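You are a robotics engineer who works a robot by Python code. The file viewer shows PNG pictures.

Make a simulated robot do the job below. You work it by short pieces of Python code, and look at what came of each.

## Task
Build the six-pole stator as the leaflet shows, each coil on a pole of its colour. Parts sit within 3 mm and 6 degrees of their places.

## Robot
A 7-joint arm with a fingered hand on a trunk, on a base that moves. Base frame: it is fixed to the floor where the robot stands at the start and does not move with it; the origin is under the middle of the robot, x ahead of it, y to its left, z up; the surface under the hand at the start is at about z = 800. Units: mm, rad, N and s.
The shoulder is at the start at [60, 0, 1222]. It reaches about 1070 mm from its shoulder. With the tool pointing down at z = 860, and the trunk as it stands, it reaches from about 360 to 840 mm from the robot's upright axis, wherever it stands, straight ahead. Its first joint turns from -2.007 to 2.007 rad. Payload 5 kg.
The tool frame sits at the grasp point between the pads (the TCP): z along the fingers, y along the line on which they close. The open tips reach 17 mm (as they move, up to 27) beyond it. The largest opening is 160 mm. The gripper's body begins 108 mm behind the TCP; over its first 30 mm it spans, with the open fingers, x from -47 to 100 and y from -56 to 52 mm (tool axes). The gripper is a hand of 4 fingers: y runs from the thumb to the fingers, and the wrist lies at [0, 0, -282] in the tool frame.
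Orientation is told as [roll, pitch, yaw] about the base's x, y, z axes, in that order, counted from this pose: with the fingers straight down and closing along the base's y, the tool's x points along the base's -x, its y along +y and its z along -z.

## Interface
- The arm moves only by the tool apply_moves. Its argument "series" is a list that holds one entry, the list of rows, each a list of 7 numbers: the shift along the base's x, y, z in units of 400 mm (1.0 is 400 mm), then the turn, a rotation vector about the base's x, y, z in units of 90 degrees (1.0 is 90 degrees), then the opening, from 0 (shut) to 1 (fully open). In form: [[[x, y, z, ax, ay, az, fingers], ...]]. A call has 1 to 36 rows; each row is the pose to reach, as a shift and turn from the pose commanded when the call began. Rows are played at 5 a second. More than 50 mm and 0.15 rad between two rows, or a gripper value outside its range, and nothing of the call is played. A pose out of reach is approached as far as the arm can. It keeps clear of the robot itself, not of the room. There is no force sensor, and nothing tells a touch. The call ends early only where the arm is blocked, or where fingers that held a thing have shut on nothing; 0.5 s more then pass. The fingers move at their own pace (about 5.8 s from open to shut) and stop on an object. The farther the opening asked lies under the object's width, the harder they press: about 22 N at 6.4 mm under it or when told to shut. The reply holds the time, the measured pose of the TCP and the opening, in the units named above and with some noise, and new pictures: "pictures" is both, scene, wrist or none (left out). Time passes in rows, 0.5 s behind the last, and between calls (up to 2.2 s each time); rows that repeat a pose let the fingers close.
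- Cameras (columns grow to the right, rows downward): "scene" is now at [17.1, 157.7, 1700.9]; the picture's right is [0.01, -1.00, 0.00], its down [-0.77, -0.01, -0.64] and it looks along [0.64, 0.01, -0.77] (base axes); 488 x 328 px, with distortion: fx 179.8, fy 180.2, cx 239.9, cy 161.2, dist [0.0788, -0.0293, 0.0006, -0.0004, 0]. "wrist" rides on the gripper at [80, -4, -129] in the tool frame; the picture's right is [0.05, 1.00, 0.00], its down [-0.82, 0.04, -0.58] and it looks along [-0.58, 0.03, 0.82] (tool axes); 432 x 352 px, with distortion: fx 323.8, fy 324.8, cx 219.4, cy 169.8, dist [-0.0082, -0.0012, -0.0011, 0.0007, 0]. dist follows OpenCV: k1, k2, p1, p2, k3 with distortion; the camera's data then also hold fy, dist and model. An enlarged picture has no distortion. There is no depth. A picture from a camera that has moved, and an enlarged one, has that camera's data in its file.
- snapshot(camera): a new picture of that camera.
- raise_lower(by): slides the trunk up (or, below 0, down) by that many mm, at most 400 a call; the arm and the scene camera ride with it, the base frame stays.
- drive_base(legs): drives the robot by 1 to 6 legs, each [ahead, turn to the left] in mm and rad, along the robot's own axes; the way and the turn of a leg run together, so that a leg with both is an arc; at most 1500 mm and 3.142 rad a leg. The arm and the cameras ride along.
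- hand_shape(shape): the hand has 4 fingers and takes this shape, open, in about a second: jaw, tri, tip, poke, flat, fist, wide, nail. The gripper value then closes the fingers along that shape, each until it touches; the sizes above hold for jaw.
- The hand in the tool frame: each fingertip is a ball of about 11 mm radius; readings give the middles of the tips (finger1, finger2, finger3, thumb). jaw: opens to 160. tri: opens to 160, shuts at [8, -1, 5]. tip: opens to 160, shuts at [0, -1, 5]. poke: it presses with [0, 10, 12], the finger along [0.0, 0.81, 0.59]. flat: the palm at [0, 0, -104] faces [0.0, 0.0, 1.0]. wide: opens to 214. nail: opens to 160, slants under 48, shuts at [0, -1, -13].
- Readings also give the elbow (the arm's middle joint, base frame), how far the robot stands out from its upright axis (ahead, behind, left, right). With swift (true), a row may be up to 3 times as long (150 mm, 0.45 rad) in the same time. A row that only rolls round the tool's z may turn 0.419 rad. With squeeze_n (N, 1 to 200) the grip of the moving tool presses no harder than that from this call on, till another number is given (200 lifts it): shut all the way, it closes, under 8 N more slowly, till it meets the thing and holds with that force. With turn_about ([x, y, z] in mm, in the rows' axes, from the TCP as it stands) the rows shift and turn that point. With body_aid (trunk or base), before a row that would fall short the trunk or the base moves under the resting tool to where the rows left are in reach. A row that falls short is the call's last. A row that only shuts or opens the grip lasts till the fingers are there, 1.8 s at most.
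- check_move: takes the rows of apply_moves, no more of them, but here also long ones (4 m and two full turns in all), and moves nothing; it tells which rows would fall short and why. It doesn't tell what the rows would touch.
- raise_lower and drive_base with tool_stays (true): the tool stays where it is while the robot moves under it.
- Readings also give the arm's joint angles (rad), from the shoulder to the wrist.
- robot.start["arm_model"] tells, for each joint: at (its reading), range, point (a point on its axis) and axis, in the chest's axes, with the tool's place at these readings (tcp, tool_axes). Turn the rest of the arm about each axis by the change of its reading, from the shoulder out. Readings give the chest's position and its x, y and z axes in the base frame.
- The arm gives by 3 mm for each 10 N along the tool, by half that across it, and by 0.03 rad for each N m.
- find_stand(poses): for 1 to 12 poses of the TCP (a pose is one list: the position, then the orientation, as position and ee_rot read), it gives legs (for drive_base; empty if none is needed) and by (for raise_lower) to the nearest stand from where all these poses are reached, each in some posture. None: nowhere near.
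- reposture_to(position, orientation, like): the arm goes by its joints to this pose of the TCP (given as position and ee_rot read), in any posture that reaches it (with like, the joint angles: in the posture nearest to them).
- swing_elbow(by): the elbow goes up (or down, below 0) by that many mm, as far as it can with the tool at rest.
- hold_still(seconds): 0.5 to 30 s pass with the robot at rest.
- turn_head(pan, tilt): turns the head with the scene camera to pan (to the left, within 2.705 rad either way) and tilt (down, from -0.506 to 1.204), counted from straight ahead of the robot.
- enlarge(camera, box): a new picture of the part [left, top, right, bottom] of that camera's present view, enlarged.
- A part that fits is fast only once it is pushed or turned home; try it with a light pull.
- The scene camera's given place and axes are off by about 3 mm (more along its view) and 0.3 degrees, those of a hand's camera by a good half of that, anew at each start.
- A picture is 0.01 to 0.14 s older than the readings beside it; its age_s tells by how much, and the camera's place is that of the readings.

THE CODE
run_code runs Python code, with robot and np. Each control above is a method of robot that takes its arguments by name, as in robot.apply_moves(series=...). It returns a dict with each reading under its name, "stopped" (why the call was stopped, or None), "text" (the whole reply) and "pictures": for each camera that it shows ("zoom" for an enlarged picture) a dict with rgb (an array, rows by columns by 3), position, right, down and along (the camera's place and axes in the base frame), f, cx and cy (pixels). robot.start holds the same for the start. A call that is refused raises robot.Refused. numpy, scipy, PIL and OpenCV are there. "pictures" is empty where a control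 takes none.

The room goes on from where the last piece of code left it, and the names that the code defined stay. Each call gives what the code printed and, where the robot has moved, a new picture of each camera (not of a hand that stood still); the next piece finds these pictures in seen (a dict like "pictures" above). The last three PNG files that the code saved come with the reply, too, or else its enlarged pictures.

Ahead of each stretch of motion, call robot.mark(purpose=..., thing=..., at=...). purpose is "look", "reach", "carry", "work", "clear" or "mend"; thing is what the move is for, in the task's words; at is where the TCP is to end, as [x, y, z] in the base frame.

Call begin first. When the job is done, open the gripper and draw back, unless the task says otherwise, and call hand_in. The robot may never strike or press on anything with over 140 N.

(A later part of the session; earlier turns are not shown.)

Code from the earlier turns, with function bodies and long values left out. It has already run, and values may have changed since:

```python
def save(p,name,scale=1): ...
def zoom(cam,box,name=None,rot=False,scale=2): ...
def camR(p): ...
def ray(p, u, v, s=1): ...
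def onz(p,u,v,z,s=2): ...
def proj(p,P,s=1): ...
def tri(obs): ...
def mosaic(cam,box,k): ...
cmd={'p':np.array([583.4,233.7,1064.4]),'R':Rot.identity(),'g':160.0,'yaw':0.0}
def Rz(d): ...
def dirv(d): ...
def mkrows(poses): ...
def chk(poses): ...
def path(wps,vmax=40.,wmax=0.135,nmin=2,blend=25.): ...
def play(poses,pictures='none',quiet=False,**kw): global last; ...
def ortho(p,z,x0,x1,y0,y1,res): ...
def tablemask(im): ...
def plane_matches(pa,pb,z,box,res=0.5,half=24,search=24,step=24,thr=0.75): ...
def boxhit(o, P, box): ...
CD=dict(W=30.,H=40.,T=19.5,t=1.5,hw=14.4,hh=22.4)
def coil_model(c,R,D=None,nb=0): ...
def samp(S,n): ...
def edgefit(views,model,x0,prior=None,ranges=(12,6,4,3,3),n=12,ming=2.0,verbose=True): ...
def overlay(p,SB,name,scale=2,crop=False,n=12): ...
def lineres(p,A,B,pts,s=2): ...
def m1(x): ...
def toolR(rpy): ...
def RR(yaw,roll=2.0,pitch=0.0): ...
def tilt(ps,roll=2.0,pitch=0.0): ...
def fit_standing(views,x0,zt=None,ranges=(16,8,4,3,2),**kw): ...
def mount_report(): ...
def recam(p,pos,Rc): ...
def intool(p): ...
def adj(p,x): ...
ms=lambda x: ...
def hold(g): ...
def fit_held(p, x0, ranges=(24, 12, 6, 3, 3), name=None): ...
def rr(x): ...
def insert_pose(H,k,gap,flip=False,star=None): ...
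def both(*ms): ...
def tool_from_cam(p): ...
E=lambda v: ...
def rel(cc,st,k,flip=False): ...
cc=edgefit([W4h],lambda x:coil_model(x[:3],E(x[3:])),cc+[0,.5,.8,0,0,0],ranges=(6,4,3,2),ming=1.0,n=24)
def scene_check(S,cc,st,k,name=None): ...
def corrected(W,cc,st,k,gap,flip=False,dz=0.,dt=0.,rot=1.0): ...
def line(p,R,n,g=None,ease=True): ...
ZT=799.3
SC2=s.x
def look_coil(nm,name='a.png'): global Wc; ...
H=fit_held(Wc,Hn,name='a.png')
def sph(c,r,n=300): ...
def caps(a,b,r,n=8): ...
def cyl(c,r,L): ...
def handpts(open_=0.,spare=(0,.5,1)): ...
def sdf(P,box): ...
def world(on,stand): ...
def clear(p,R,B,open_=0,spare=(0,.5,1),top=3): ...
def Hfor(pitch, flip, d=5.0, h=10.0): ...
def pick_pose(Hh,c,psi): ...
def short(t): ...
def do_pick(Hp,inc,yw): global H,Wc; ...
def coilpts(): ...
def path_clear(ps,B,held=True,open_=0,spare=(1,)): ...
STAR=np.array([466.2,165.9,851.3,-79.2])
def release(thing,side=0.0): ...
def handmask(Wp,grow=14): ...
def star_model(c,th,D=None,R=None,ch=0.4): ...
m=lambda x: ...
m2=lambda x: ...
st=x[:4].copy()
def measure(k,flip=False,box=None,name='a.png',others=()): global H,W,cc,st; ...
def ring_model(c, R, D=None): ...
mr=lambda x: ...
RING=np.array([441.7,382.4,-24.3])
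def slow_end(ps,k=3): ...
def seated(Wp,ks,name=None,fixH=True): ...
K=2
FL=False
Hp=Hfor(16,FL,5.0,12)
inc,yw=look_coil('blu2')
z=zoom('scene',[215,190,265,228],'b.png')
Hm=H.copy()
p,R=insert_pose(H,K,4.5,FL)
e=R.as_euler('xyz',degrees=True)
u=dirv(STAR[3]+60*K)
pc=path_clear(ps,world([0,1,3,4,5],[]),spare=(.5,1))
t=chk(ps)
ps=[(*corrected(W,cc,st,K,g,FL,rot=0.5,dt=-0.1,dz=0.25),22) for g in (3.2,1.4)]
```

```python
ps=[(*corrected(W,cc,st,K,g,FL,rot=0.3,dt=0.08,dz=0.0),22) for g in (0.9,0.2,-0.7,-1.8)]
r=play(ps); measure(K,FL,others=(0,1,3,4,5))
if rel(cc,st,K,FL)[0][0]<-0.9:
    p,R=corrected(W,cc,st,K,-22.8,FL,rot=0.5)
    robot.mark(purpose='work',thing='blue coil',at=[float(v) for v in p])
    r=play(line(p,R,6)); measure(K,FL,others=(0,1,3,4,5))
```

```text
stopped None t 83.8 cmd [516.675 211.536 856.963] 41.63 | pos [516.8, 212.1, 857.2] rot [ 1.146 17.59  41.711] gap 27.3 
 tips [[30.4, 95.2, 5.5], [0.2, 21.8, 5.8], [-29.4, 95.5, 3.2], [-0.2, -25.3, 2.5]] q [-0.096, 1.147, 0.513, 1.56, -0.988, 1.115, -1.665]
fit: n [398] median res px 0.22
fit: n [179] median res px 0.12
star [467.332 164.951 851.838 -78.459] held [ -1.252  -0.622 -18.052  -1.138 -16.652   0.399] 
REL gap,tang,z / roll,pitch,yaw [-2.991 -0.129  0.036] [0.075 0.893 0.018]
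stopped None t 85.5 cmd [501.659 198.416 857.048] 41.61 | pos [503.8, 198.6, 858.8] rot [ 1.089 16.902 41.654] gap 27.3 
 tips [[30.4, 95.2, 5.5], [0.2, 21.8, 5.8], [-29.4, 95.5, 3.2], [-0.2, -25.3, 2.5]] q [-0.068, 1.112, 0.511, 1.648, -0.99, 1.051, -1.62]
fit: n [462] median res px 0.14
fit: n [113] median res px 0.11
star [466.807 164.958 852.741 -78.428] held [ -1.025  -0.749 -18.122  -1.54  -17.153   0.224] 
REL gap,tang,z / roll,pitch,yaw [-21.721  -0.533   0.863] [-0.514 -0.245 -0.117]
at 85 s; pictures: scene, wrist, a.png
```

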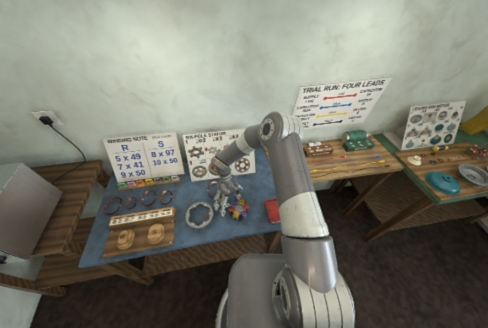

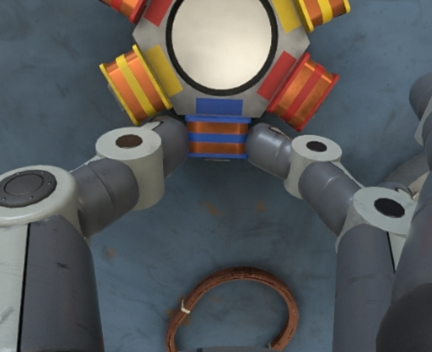

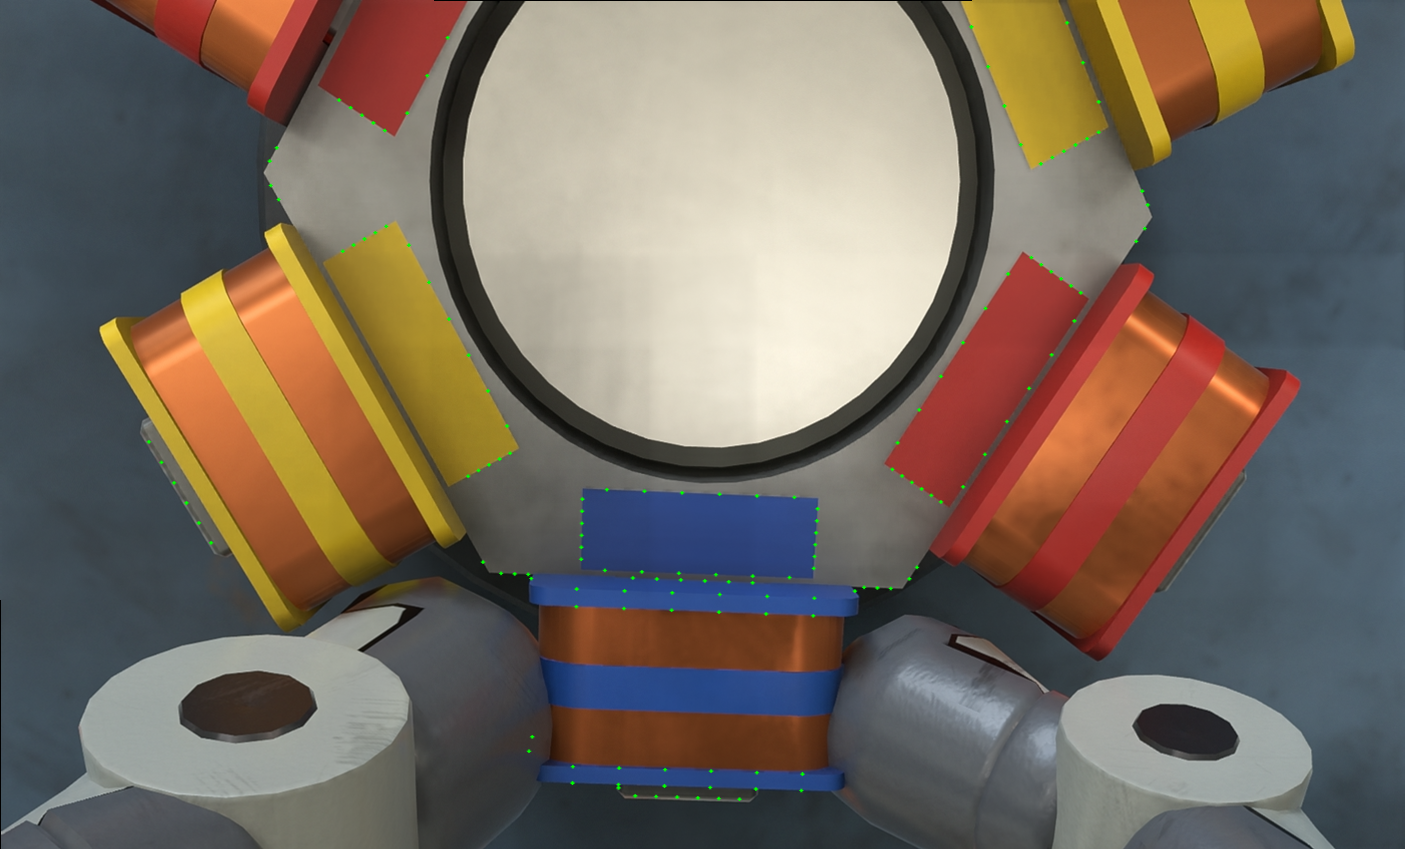

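```python
release('blue coil',0.3)
Wt=mosaic('wrist',[95,0,345,170],5); s_,d_=seated(Wt,[0,1,2,3,4,5],'a.png')
z=zoom('scene',[220,195,256,222],'b.png'); za=adj(z,SC2); s2_,d2_=seated(za,[0,1,2,3,4,5])
cm=lambda s,k,x: coil_model(s[:3]+Rz(s[3]+60*k).apply([43+x[0],x[1],-11.28+x[2]]),Rz(s[3]+60*k)*E(x[3:]))
Wt['occ']=star_model(s_[:3],s_[3])[1]+cm(s_,1,np.zeros(6))[1]
zb=adj(za,np.r_[s_[:3]-s2_[:3],0,0,0]); zb['occ']=Wt['occ']+cm(s_,5,np.zeros(6))[1]
x0=edgefit([Wt,zb],lambda x:cm(s_,0,x),[0.7,0,0,0,0,0],ranges=(6,4,3,2),prior=[3,1,1,3,3,3]); print(x0)
```

```text
stopped None t 87.2 cmd [503.7   200.636 893.048] 41.61 | pos [504.2, 200.7, 895.8] rot [ 1.031 16.788 41.654] gap 38.7 
 tips [[29.4, 113.2, -5.8], [-0.1, 29.1, 5.7], [-30.5, 112.6, -5.8], [-0.6, -31.3, 4.4]] q [-0.056, 1.042, 0.536, 1.672, -0.967, 1.1, -1.653]
fit: n [476] median res px 0.16
fit: n [498] median res px 0.23
star [466.98  166.64  851.092 -78.302] coils out of home (radial, tangential): {0: [-0.06, 0.34], 1: [0.17, -0.45], 2: [0.02, 0.39], 3: [-0.06, -0.17], 4: [-0.01, -0.39], 5: [0.0, 0.0]}
fit: n [749] median res px 0.27
fit: n [985] median res px 0.28
star [463.84  165.877 856.103 -78.241] coils out of home (radial, tangential): {0: [0.67, 0.6], 1: [0.02, -0.74], 2: [0.13, -0.39], 3: [-0.06, -0.76], 4: [-0.1, -0.17], 5: [-0.1, -0.21]}
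fit: n [41, 97] median res px 0.29
[ 0.526 -0.076  0.603  0.646 -0.035 -0.123]
at 87 s; pictures: scene, wrist, a.png, b.png
```

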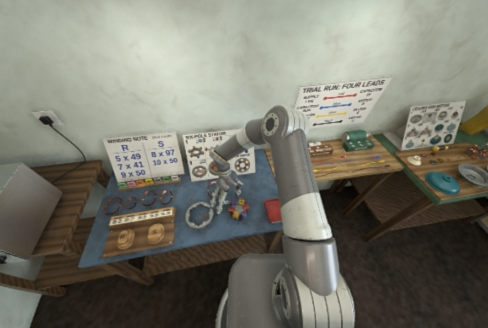

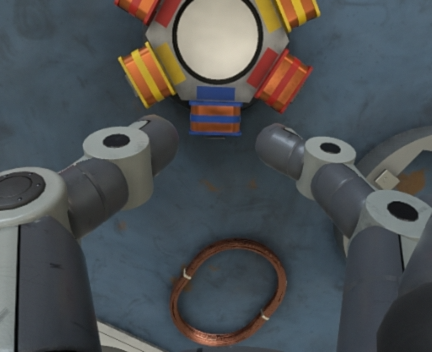

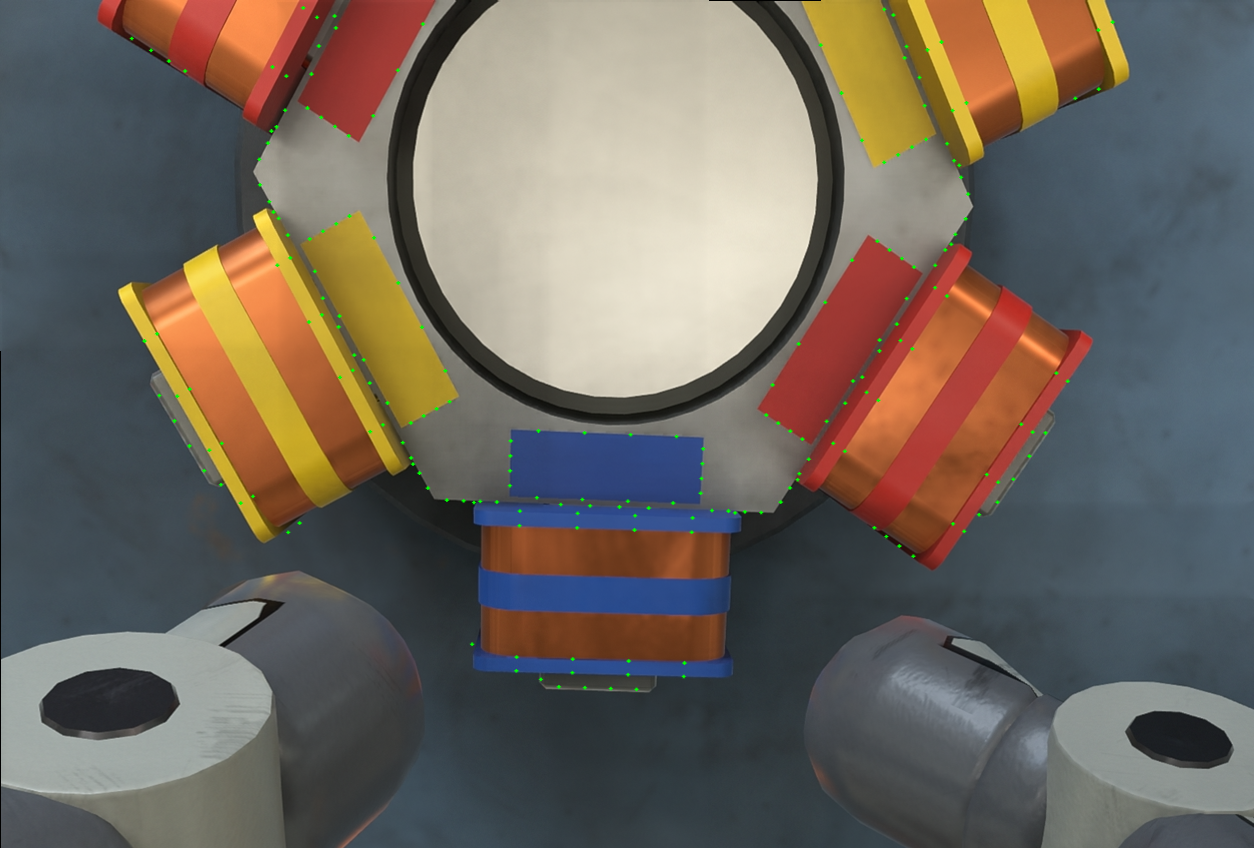

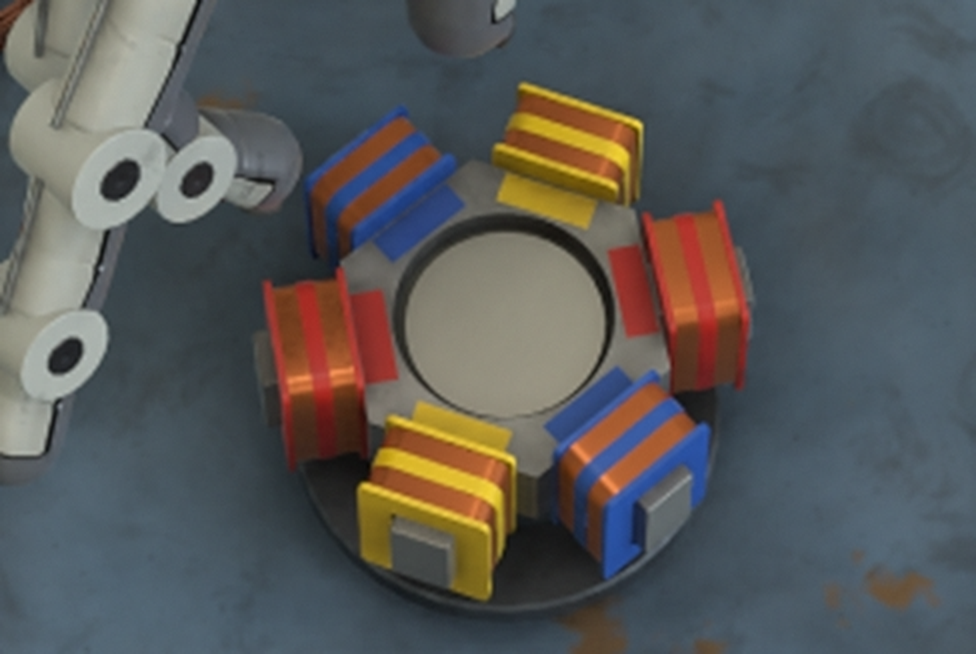

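```python
PSI=35.7; pr=np.r_[RING[:2],ZT+21]+Rz(PSI).apply([0,0.5,0])
robot.mark(purpose='reach',thing='ring',at=[float(v) for v in pr])
ps=tilt(path([(cmd['p']+[-5,40,6],40,146),(pr+[8,-25,60],PSI,146),(pr+[0,0,38],PSI,146)],vmax=32,blend=35),0,0)
ps=[(p,R,146 if i>0 else 45) for i,(p,R,g) in enumerate(ps)]; print(len(ps),short(chk(ps+[(pr,Rz(PSI),146),(pr+[0,0,75],Rz(PSI),146),(STAR[:3]+[0,0,45],Rz(PSI+6),146),(STAR[:3]-[0,0,3],Rz(PSI+6),146)])))
r=play(ps)
r=robot.hand_shape(shape='jaw'); last=r; cmd['g']=160; print(r['position'],r['finger_gap'],r['fingertips'])
Wg=mosaic('wrist',[0,0,432,352],3)
mr=lambda x:ring_model(x[:3],Rz(x[3]))
x=edgefit([Wg],lambda x:mr(np.r_[x,ZT+22,RING[2]]),RING[:2],ranges=(20,12),verbose=False)
xr=edgefit([Wg],mr,np.r_[x,ZT+22,RING[2]],ranges=(10,6,4,3,2)); overlay(Wg,mr(xr),'a.png',1,n=4)
pt,Rt=tool_from_cam(Wg); print(xr,'in tool',Rt.inv().apply(xr[:3]-pt),'cmd frame',cmd['p']+xr[:3]-pt)
z=zoom('scene',[170,170,240,235],'b.png')
```

```text
9 every row is in reach
stopped None t 89.4 cmd [441.408 382.806 858.3  ] 35.7 | pos [442.0, 384.7, 859.4] rot [-0.172  0.172 35.523] gap 146.5 
 tips [[30.9, 123.0, -12.9], [0.5, 83.7, 6.9], [-30.2, 123.7, -15.0], [0.4, -86.0, 4.2]] q [-0.393, 1.047, 0.504, 1.745, -1.035, 0.684, -0.937]
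[442.4, 384.2, 859.7] 160.0 [[30.3, 90.0, 8.1], [0.5, 90.7, 6.0], [-29.9, 91.2, 5.8], [-0.1, -92.6, 3.9]]
fit: n [722] median res px 0.16
[442.633 382.398 821.381 -24.223] in tool [ -0.308  -0.71  -38.652] cmd frame [441.575 381.91  819.651]
at 90 s; pictures: scene, wrist, a.png, b.png
```

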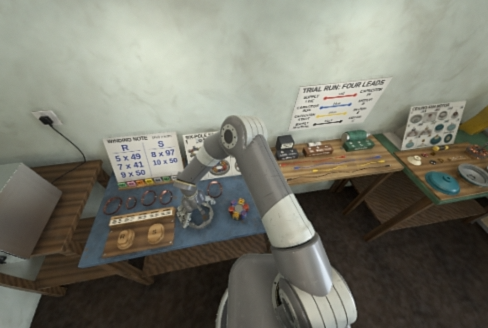

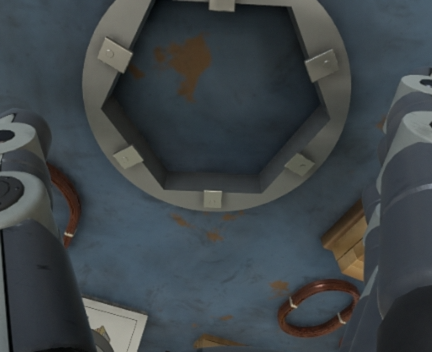

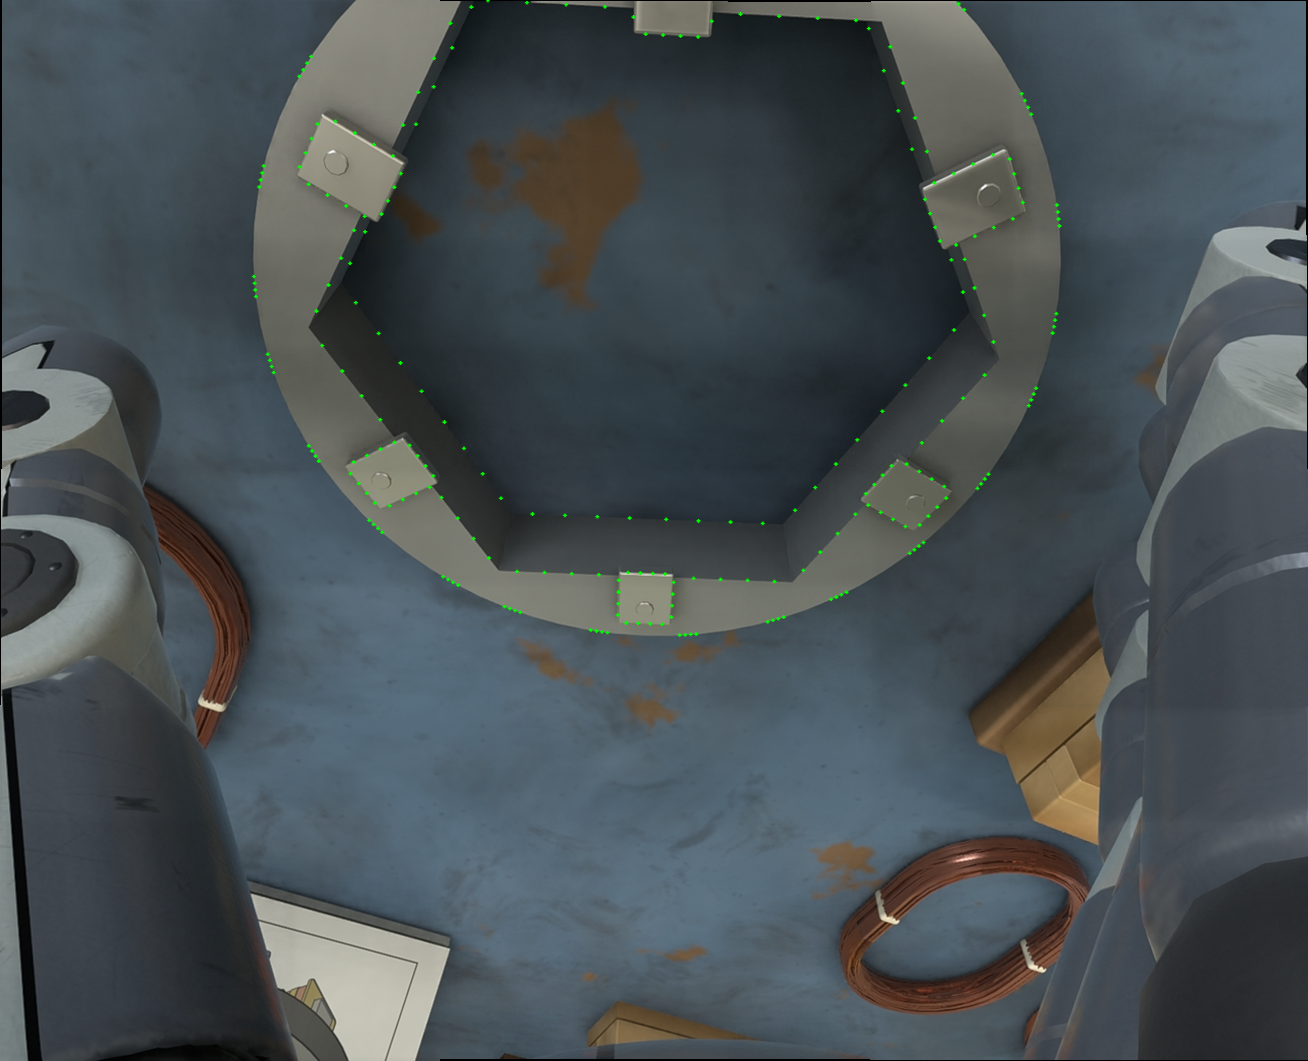

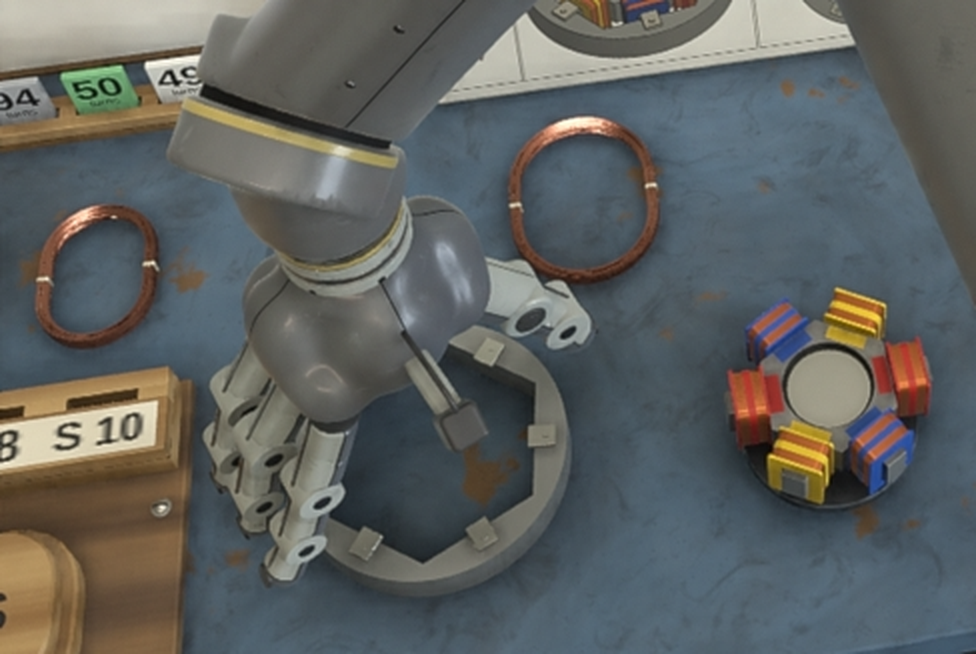

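```python
pg=cmd['p']+Rz(PSI).apply([-0.3,-0.5,-39.8])
r=play(line(pg,cmd['R'],5,160)+[(pg,cmd['R'],124)],squeeze_n=40)
def fit_ring(box=[0,0,432,352],k=3,x0=None,name='a.png',star=False):
    global W,HR,rc,st
    W=mosaic('wrist',box,k); pt,Rt=tool_from_cam(W); x0=HR if x0 is None else np.array(x0,float)
    c0=np.r_[pt+Rt.apply(x0[:3]),(Rt*E(x0[3:])).as_euler('xyz',degrees=True)]
    cm=lambda s,k,D=None: coil_model(s[:3]+Rz(s[3]+60*k).apply([43+(0.65 if k==0 else 0),0,-11.28]),Rz(s[3]+60*k),D)
    ms=lambda s: both(star_model(s[:3],s[3]),*[cm(s,k) for k in range(6)])
    W['occ']=ms(STAR)[1] if star else []
    c3=edgefit([W],lambda x:ring_model(x,E(c0[3:])),c0[:3],ranges=(24,12),verbose=False)
    rc=edgefit([W],lambda x:ring_model(x[:3],E(x[3:])),np.r_[c3,c0[3:]],ranges=(12,6,4,3,2),n=16)
    HR=np.r_[Rt.inv().apply(rc[:3]-pt),(Rt.inv()*E(rc[3:])).as_euler('xyz',degrees=True)]; print('ring',rc,'held',HR)
    sb=ring_model(rc[:3],E(rc[3:]))
    if star:
        W['occ']=sb[1]
        s2=edgefit([W],lambda x:ms(np.r_[x,STAR[2:]]),STAR[:2],ranges=(30,20,12),verbose=False,n=6)
        s=edgefit([W],ms,np.r_[s2,STAR[2:]],ranges=(12,8,5),verbose=False,n=6)
        W['occ']=sb[1]+sum([cm(s,k,dict(CD,W=31.5,H=39,T=19))[1] for k in range(6)],[])
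        st=edgefit([W],lambda x:star_model(x[:3],x[3]),s,ranges=(5,3,2,2),n=20); W['occ']=[]
        bot=rc[:3]+E(rc[3:]).apply([0,0,-22])
        print('star',st,'(with coils',s,')\nREL top',rc[:3]-st[:3],'bottom',bot-st[:3],'tilt,yaw',rc[3:5],(rc[5]-st[3]+30)%60-30)
        sb=both(sb,ms(st))
    overlay(W,sb,name,1,n=4)
fit_ring(x0=[0,0,2,0,0,0])
z=zoom('scene',[170,180,230,235],'b.png')
```

```text
stopped None t 93.0 cmd [441.456 382.225 818.5  ] 35.7 | pos [443.1, 382.1, 818.7] rot [-0.172  0.057 35.523] gap 141.1 
 tips [[29.6, 77.1, 6.8], [0.4, 82.7, 5.9], [-29.8, 76.9, 6.1], [0.1, -82.9, 4.5]] q [-0.422, 1.127, 0.459, 1.698, -1.059, 0.63, -0.899]
fit: n [957] median res px 0.17
ring [441.545 381.595 821.538  -0.     -0.023  35.677] held [-1.096  0.797  2.566  0.258 -0.176  0.227]
at 93 s; pictures: scene, wrist, a.png, b.png
```

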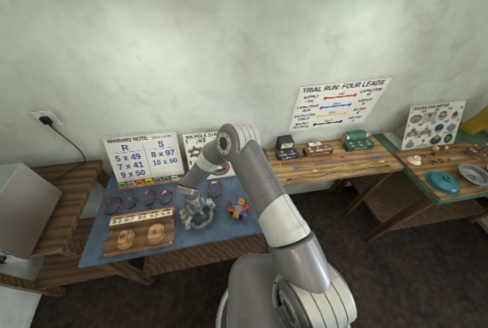

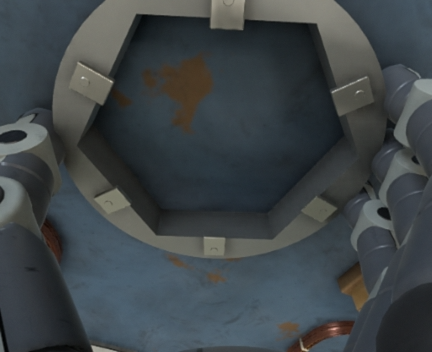

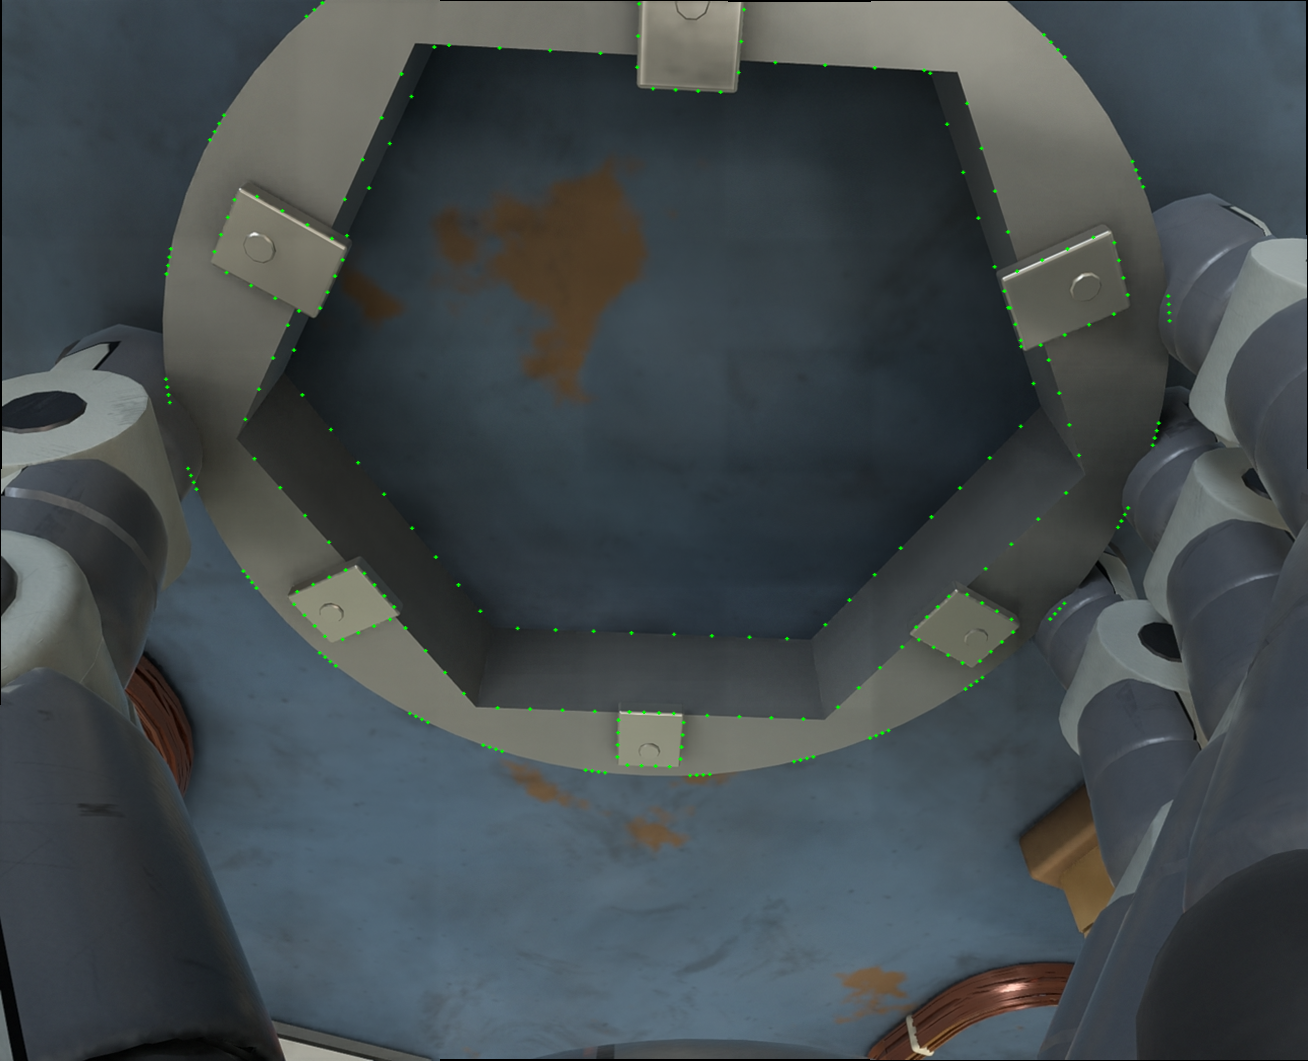

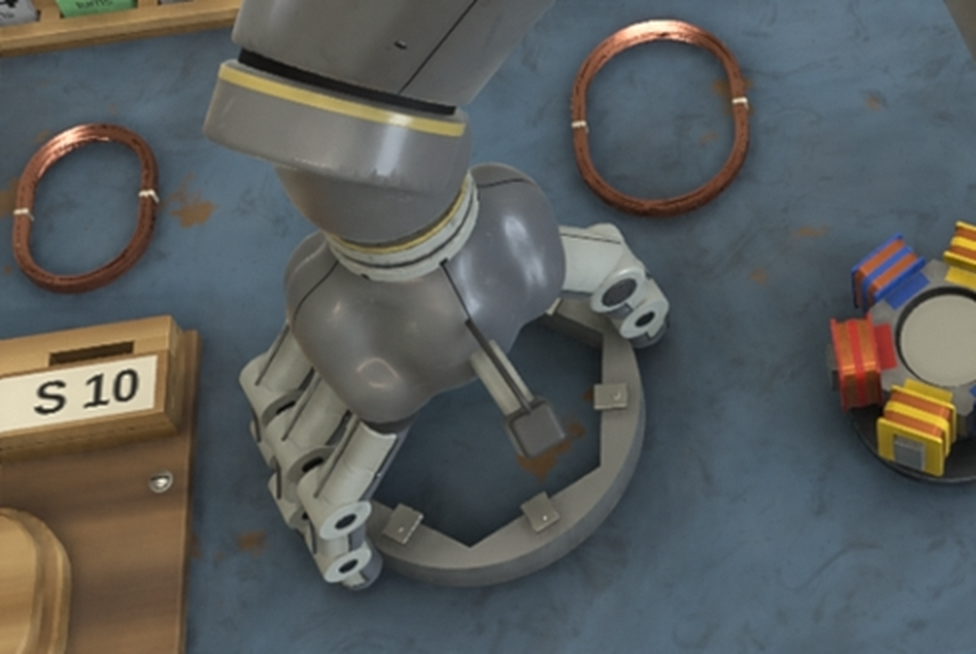

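```python
robot.mark(purpose='carry',thing='ring',at=[466.2,165.9,848.7])
HR0=HR.copy(); p0=cmd['p'].copy()
r=play([(p0+[0,0,z],cmd['R'],124) for z in(4,12,24)])
fit_ring(k=2)
if abs(HR[2]-HR0[2])<2.5 and np.abs(HR[3:5]).max()<2.5:
    R=Rz(STAR[3]+120)*E(HR[3:]).inv(); p=STAR[:3]+[0,0,22+12]-R.apply(HR[:3]); e=R.as_euler('xyz',degrees=True)
    sag=cmd['p'][2]-(tool_from_cam(W)[0][2]+last['position'][2])/2; p[2]+=max(sag,0); print('sag',sag,p,e)
    ps=tilt(path([(cmd['p']+[3,-25,58],cmd['yaw']+1,124),(p+[0,0,12],e[2],124),(p,e[2],124)],vmax=26,blend=30),e[0],e[1]); print(np.array([q[0] for q in ps]))
    r=play(ps); fit_ring(box=[40,0,400,270],k=4,star=True)
    z=zoom('scene',[210,180,266,232],'b.png')
```

```text
stopped None t 94.1 cmd [441.456 382.225 842.5  ] 35.7 | pos [444.7, 382.1, 841.8] rot [-0.115  0.    35.581] gap 140.7 
 tips [[29.6, 77.1, 6.8], [0.4, 82.7, 5.9], [-29.8, 76.9, 6.1], [0.1, -82.9, 4.5]] q [-0.405, 1.08, 0.482, 1.728, -1.042, 0.656, -0.923]
fit: n [954] median res px 0.14
ring [442.115 380.699 843.256   0.025   0.017  35.735] held [-1.142  0.778  2.078  0.229 -0.135  0.242]
sag 1.0109607401993799 [467.573 166.063 884.234] [-0.229  0.134 41.458]
[[441.941 378.189 851.864]
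 [442.909 370.116 870.593]
 [444.641 355.727 891.238]
 [447.473 332.277 899.733]
 [450.536 306.946 899.378]
 [453.599 281.615 898.813]
 [456.663 256.285 898.247]
 [459.726 230.954 897.682]
 [462.789 205.623 897.117]
 [465.658 181.895 896.146]
 [467.477 166.857 891.991]
 [467.573 166.063 884.234]]
stopped None t 97.0 cmd [467.573 166.063 884.234] 41.46 | pos [468.0, 164.5, 884.1] rot [-0.401  0.401 41.425] gap 140.1 
 tips [[29.6, 77.1, 6.8], [0.4, 82.7, 5.9], [-29.8, 76.6, 7.6], [0.1, -82.9, 4.5]] q [0.021, 0.86, 0.457, 2.091, -1.108, 0.492, -1.187]
fit: n [945] median res px 0.28
ring [467.101 165.63  886.017  -0.074  -0.173  41.602] held [-1.137  0.93   2.23   0.334 -0.527  0.272]
fit: n [650] median res px 0.21
star [466.204 165.844 850.768 -78.317] (with coils [466.195 165.798 850.839 -78.395] )
REL top [ 0.897 -0.213 35.25 ] bottom [ 0.965 -0.19  13.25 ] tilt,yaw [-0.074 -0.173] -0.08066541074094857
at 97 s; pictures: scene, wrist, a.png, b.png
```

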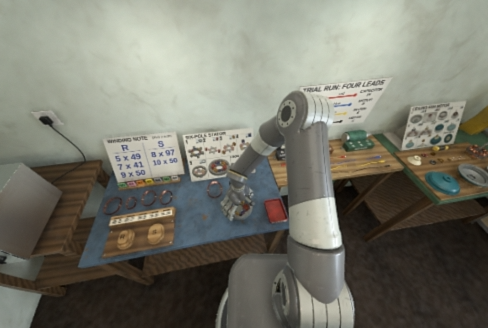

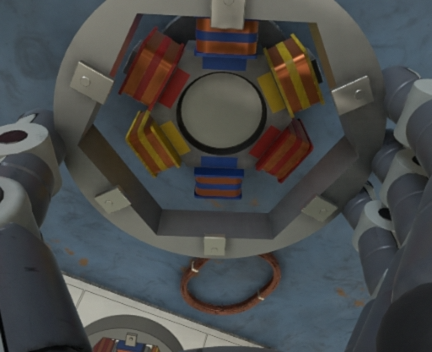

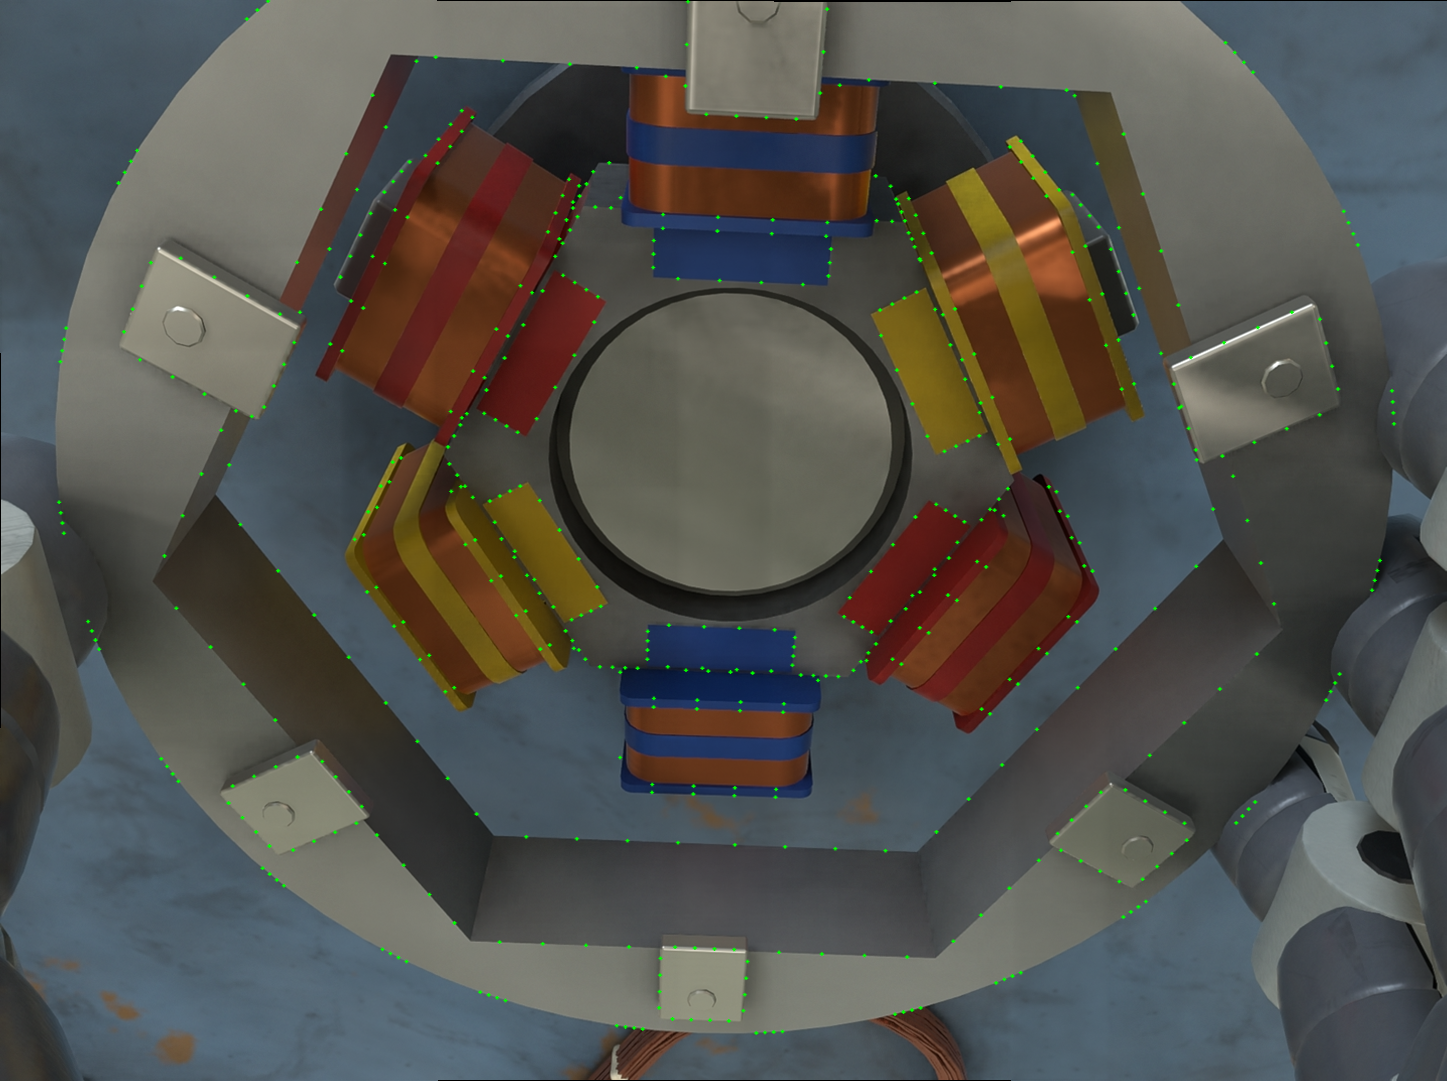

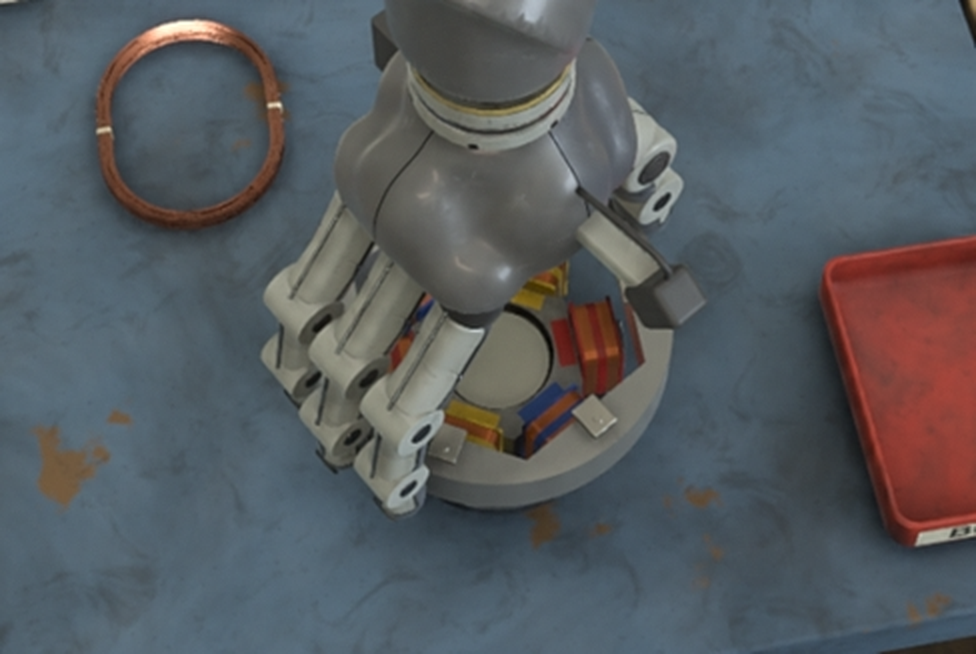

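```python
def ring_step(dz_to,gain=0.8,bias=(0,0)):
    d=rc[:3]+E(rc[3:]).apply([0,0,-11])-st[:3]; d[2]+=11
    return cmd['p']+np.r_[-gain*(d[:2]-bias),dz_to-d[2]]
r=play(line(ring_step(24.6),cmd['R'],3)); fit_ring(box=[40,0,400,270],k=4,star=True)
```

```text
stopped None t 98.0 cmd [466.828 166.225 873.584] 41.46 | pos [467.9, 165.6, 873.9] rot [-0.057  0.115 41.253] gap 140.1 
 tips [[29.6, 77.1, 6.8], [0.4, 82.7, 5.9], [-29.8, 76.6, 7.6], [0.1, -82.9, 4.5]] q [0.009, 0.883, 0.438, 2.086, -1.122, 0.463, -1.162]
fit: n [955] median res px 0.31
ring [468.513 165.91  876.16    0.254  -0.426  41.585] held [-1.145  0.936  2.227  0.331 -0.543  0.274]
fit: n [648] median res px 0.19
star [468.355 166.145 851.808 -78.307] (with coils [468.343 166.095 851.889 -78.398] )
REL top [ 0.158 -0.235 24.352] bottom [ 0.216 -0.054  2.353] tilt,yaw [ 0.254 -0.426] -0.10821727259013869
at 98 s; pictures: scene, wrist, a.png
```

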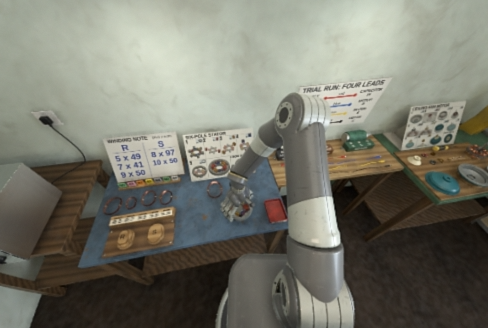

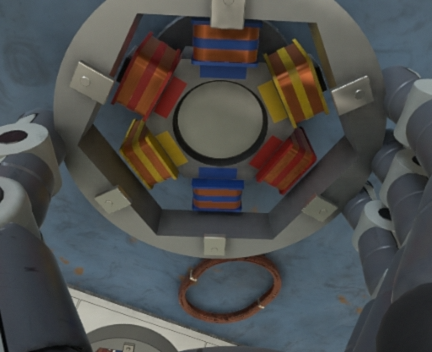

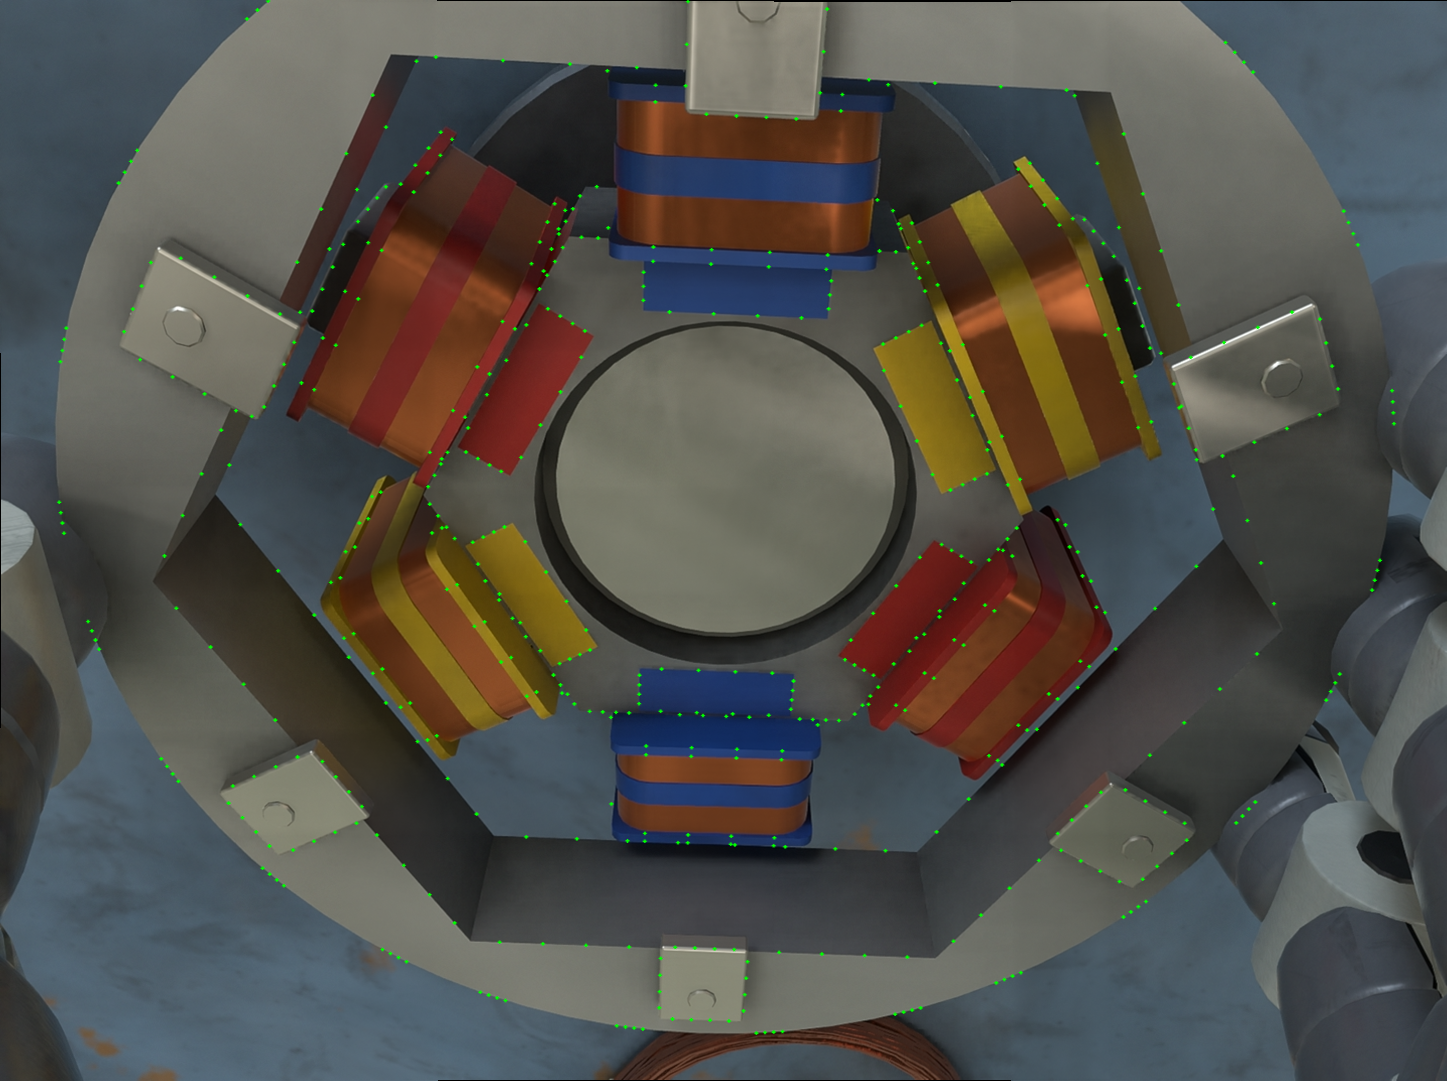

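```python
r=play(line(ring_step(10.5,0.6,(0,-0.1)),cmd['R'],5)); fit_ring(box=[40,0,400,270],k=4,star=True)
```

```text
stopped None t 99.4 cmd [466.716 166.251 859.731] 41.46 | pos [467.8, 166.1, 859.4] rot [-0.172  0.229 41.253] gap 140.7 
 tips [[30.3, 77.2, 7.7], [0.4, 82.7, 5.9], [-29.8, 76.6, 7.6], [0.1, -82.9, 4.5]] q [-0.014, 0.911, 0.412, 2.072, -1.138, 0.442, -1.134]
fit: n [878] median res px 0.29
ring [466.745 165.491 861.38    0.11   -0.107  41.638] held [-1.184  1.063  2.098  0.234 -0.332  0.279]
fit: n [626] median res px 0.15
star [466.502 164.924 850.25  -78.27 ] (with coils [466.495 164.891 850.308 -78.337] )
REL top [ 0.242  0.567 11.13 ] bottom [  0.245   0.626 -10.87 ] tilt,yaw [ 0.11  -0.107] -0.09188067048907556
at 99 s; pictures: scene, wrist, a.png
```

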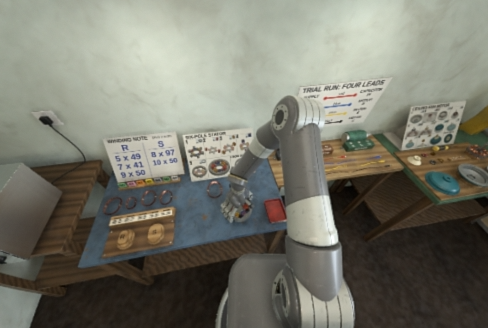

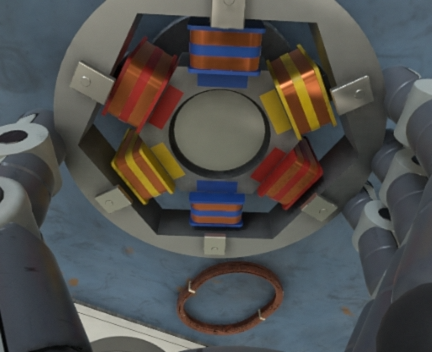

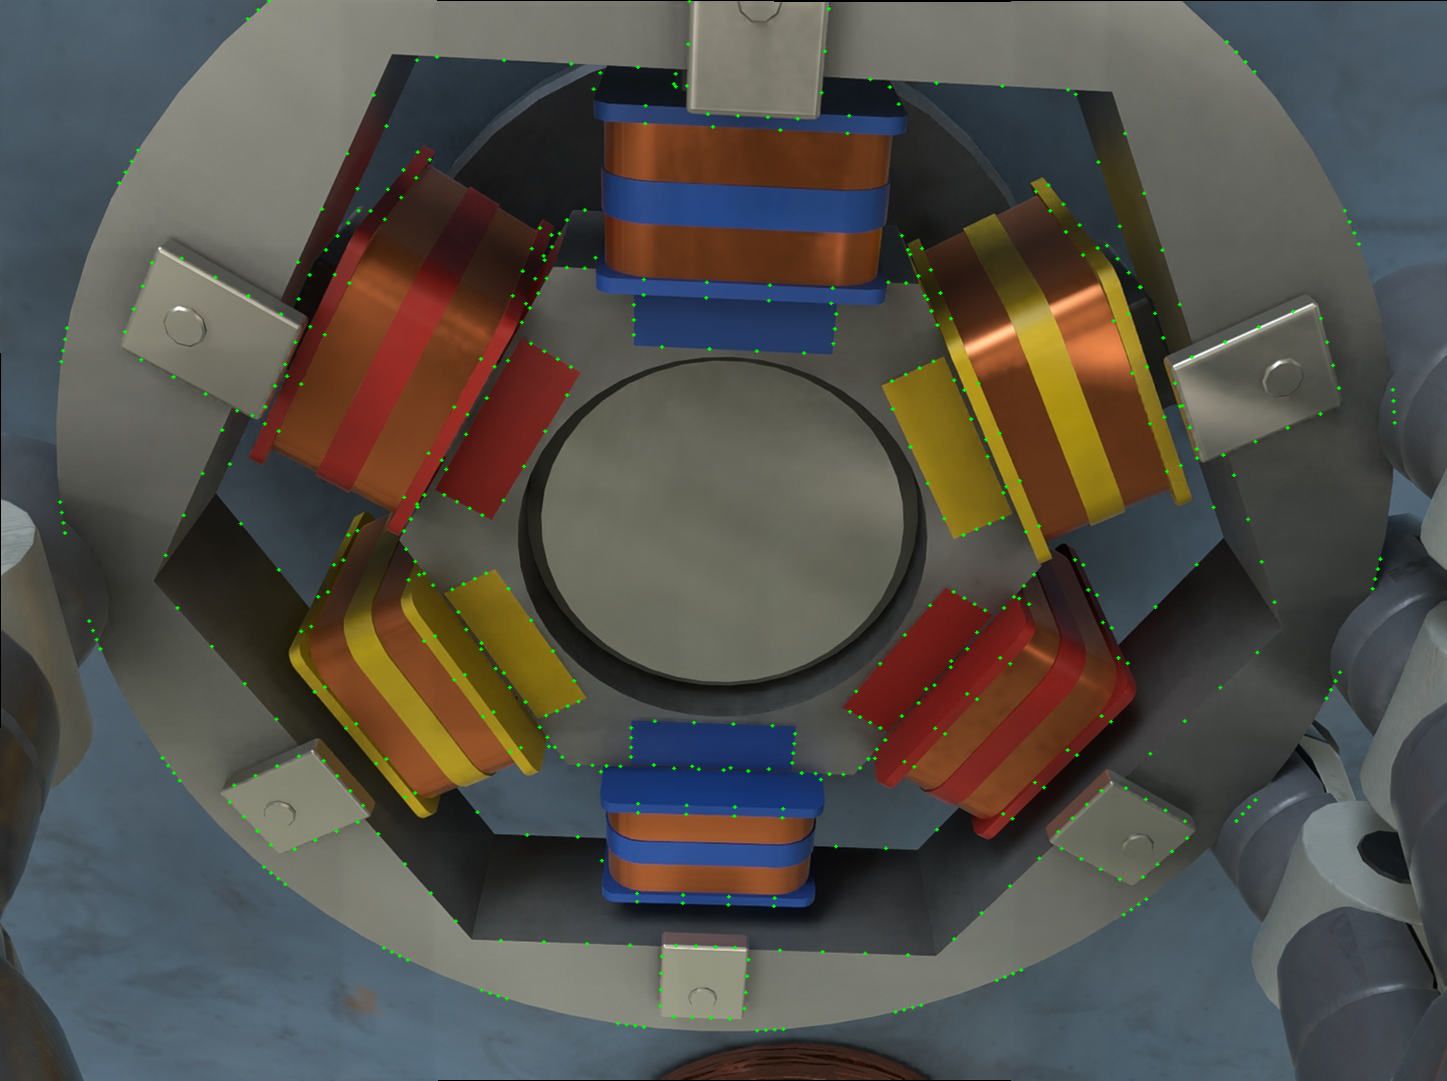

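```python
ps=[(ring_step(z,1.0,(0.05,-0.25)),cmd['R'],124) for z in(10.2,8.8,7.2,5.2)]
r=play(ps); fit_ring(box=[40,0,400,270],k=4,star=True)
if rc[2]-st[2]<6.6 and np.abs(rc[3:5]).max()<1:
    p=ring_step(-1.5,0.5); robot.mark(purpose='work',thing='ring',at=[float(v) for v in p])
    r=play(line(p,cmd['R'],3)); fit_ring(box=[40,0,400,270],k=4,star=True)
```

```text
stopped None t 100.5 cmd [466.522 165.404 853.802] 41.46 | pos [469.3, 166.1, 854.3] rot [-0.057  0.229 41.253] gap 140.7 
 tips [[29.1, 77.5, 7.8], [0.4, 82.7, 5.9], [-29.8, 76.6, 7.6], [0.1, -82.9, 4.5]] q [-0.023, 0.923, 0.398, 2.065, -1.147, 0.428, -1.122]
fit: n [841] median res px 0.26
ring [467.518 164.21  855.859   0.183  -0.227  41.584] held [-1.185  1.203  2.086  0.253 -0.461  0.287]
fit: n [611] median res px 0.16
star [467.076 164.558 851.044 -78.329] (with coils [467.059 164.506 851.123 -78.41 ] )
REL top [ 0.442 -0.347  4.816] bottom [  0.461  -0.237 -17.184] tilt,yaw [ 0.183 -0.227] -0.08672221552535575
stopped None t 101.3 cmd [466.296 165.55  847.486] 41.46 | pos [467.4, 165.7, 849.9] rot [-0.229  0.172 41.31 ] gap 140.7 
 tips [[29.1, 77.5, 7.8], [0.4, 82.7, 5.9], [-29.8, 76.6, 7.6], [0.1, -82.9, 4.5]] q [-0.037, 0.934, 0.384, 2.061, -1.155, 0.415, -1.103]
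fit: n [755] median res px 0.26
ring [464.962 165.671 851.237  -0.017  -0.096  41.547] held [-1.174  1.215  2.179  0.202 -0.26   0.261]
fit: n [620] median res px 0.18
star [465.241 165.876 851.439 -78.37 ] (with coils [465.231 165.837 851.495 -78.442] )
REL top [-0.279 -0.205 -0.202] bottom [ -0.247  -0.186 -22.202] tilt,yaw [-0.017 -0.096] -0.08297960549845129
at 101 s; pictures: scene, wrist, a.png
```

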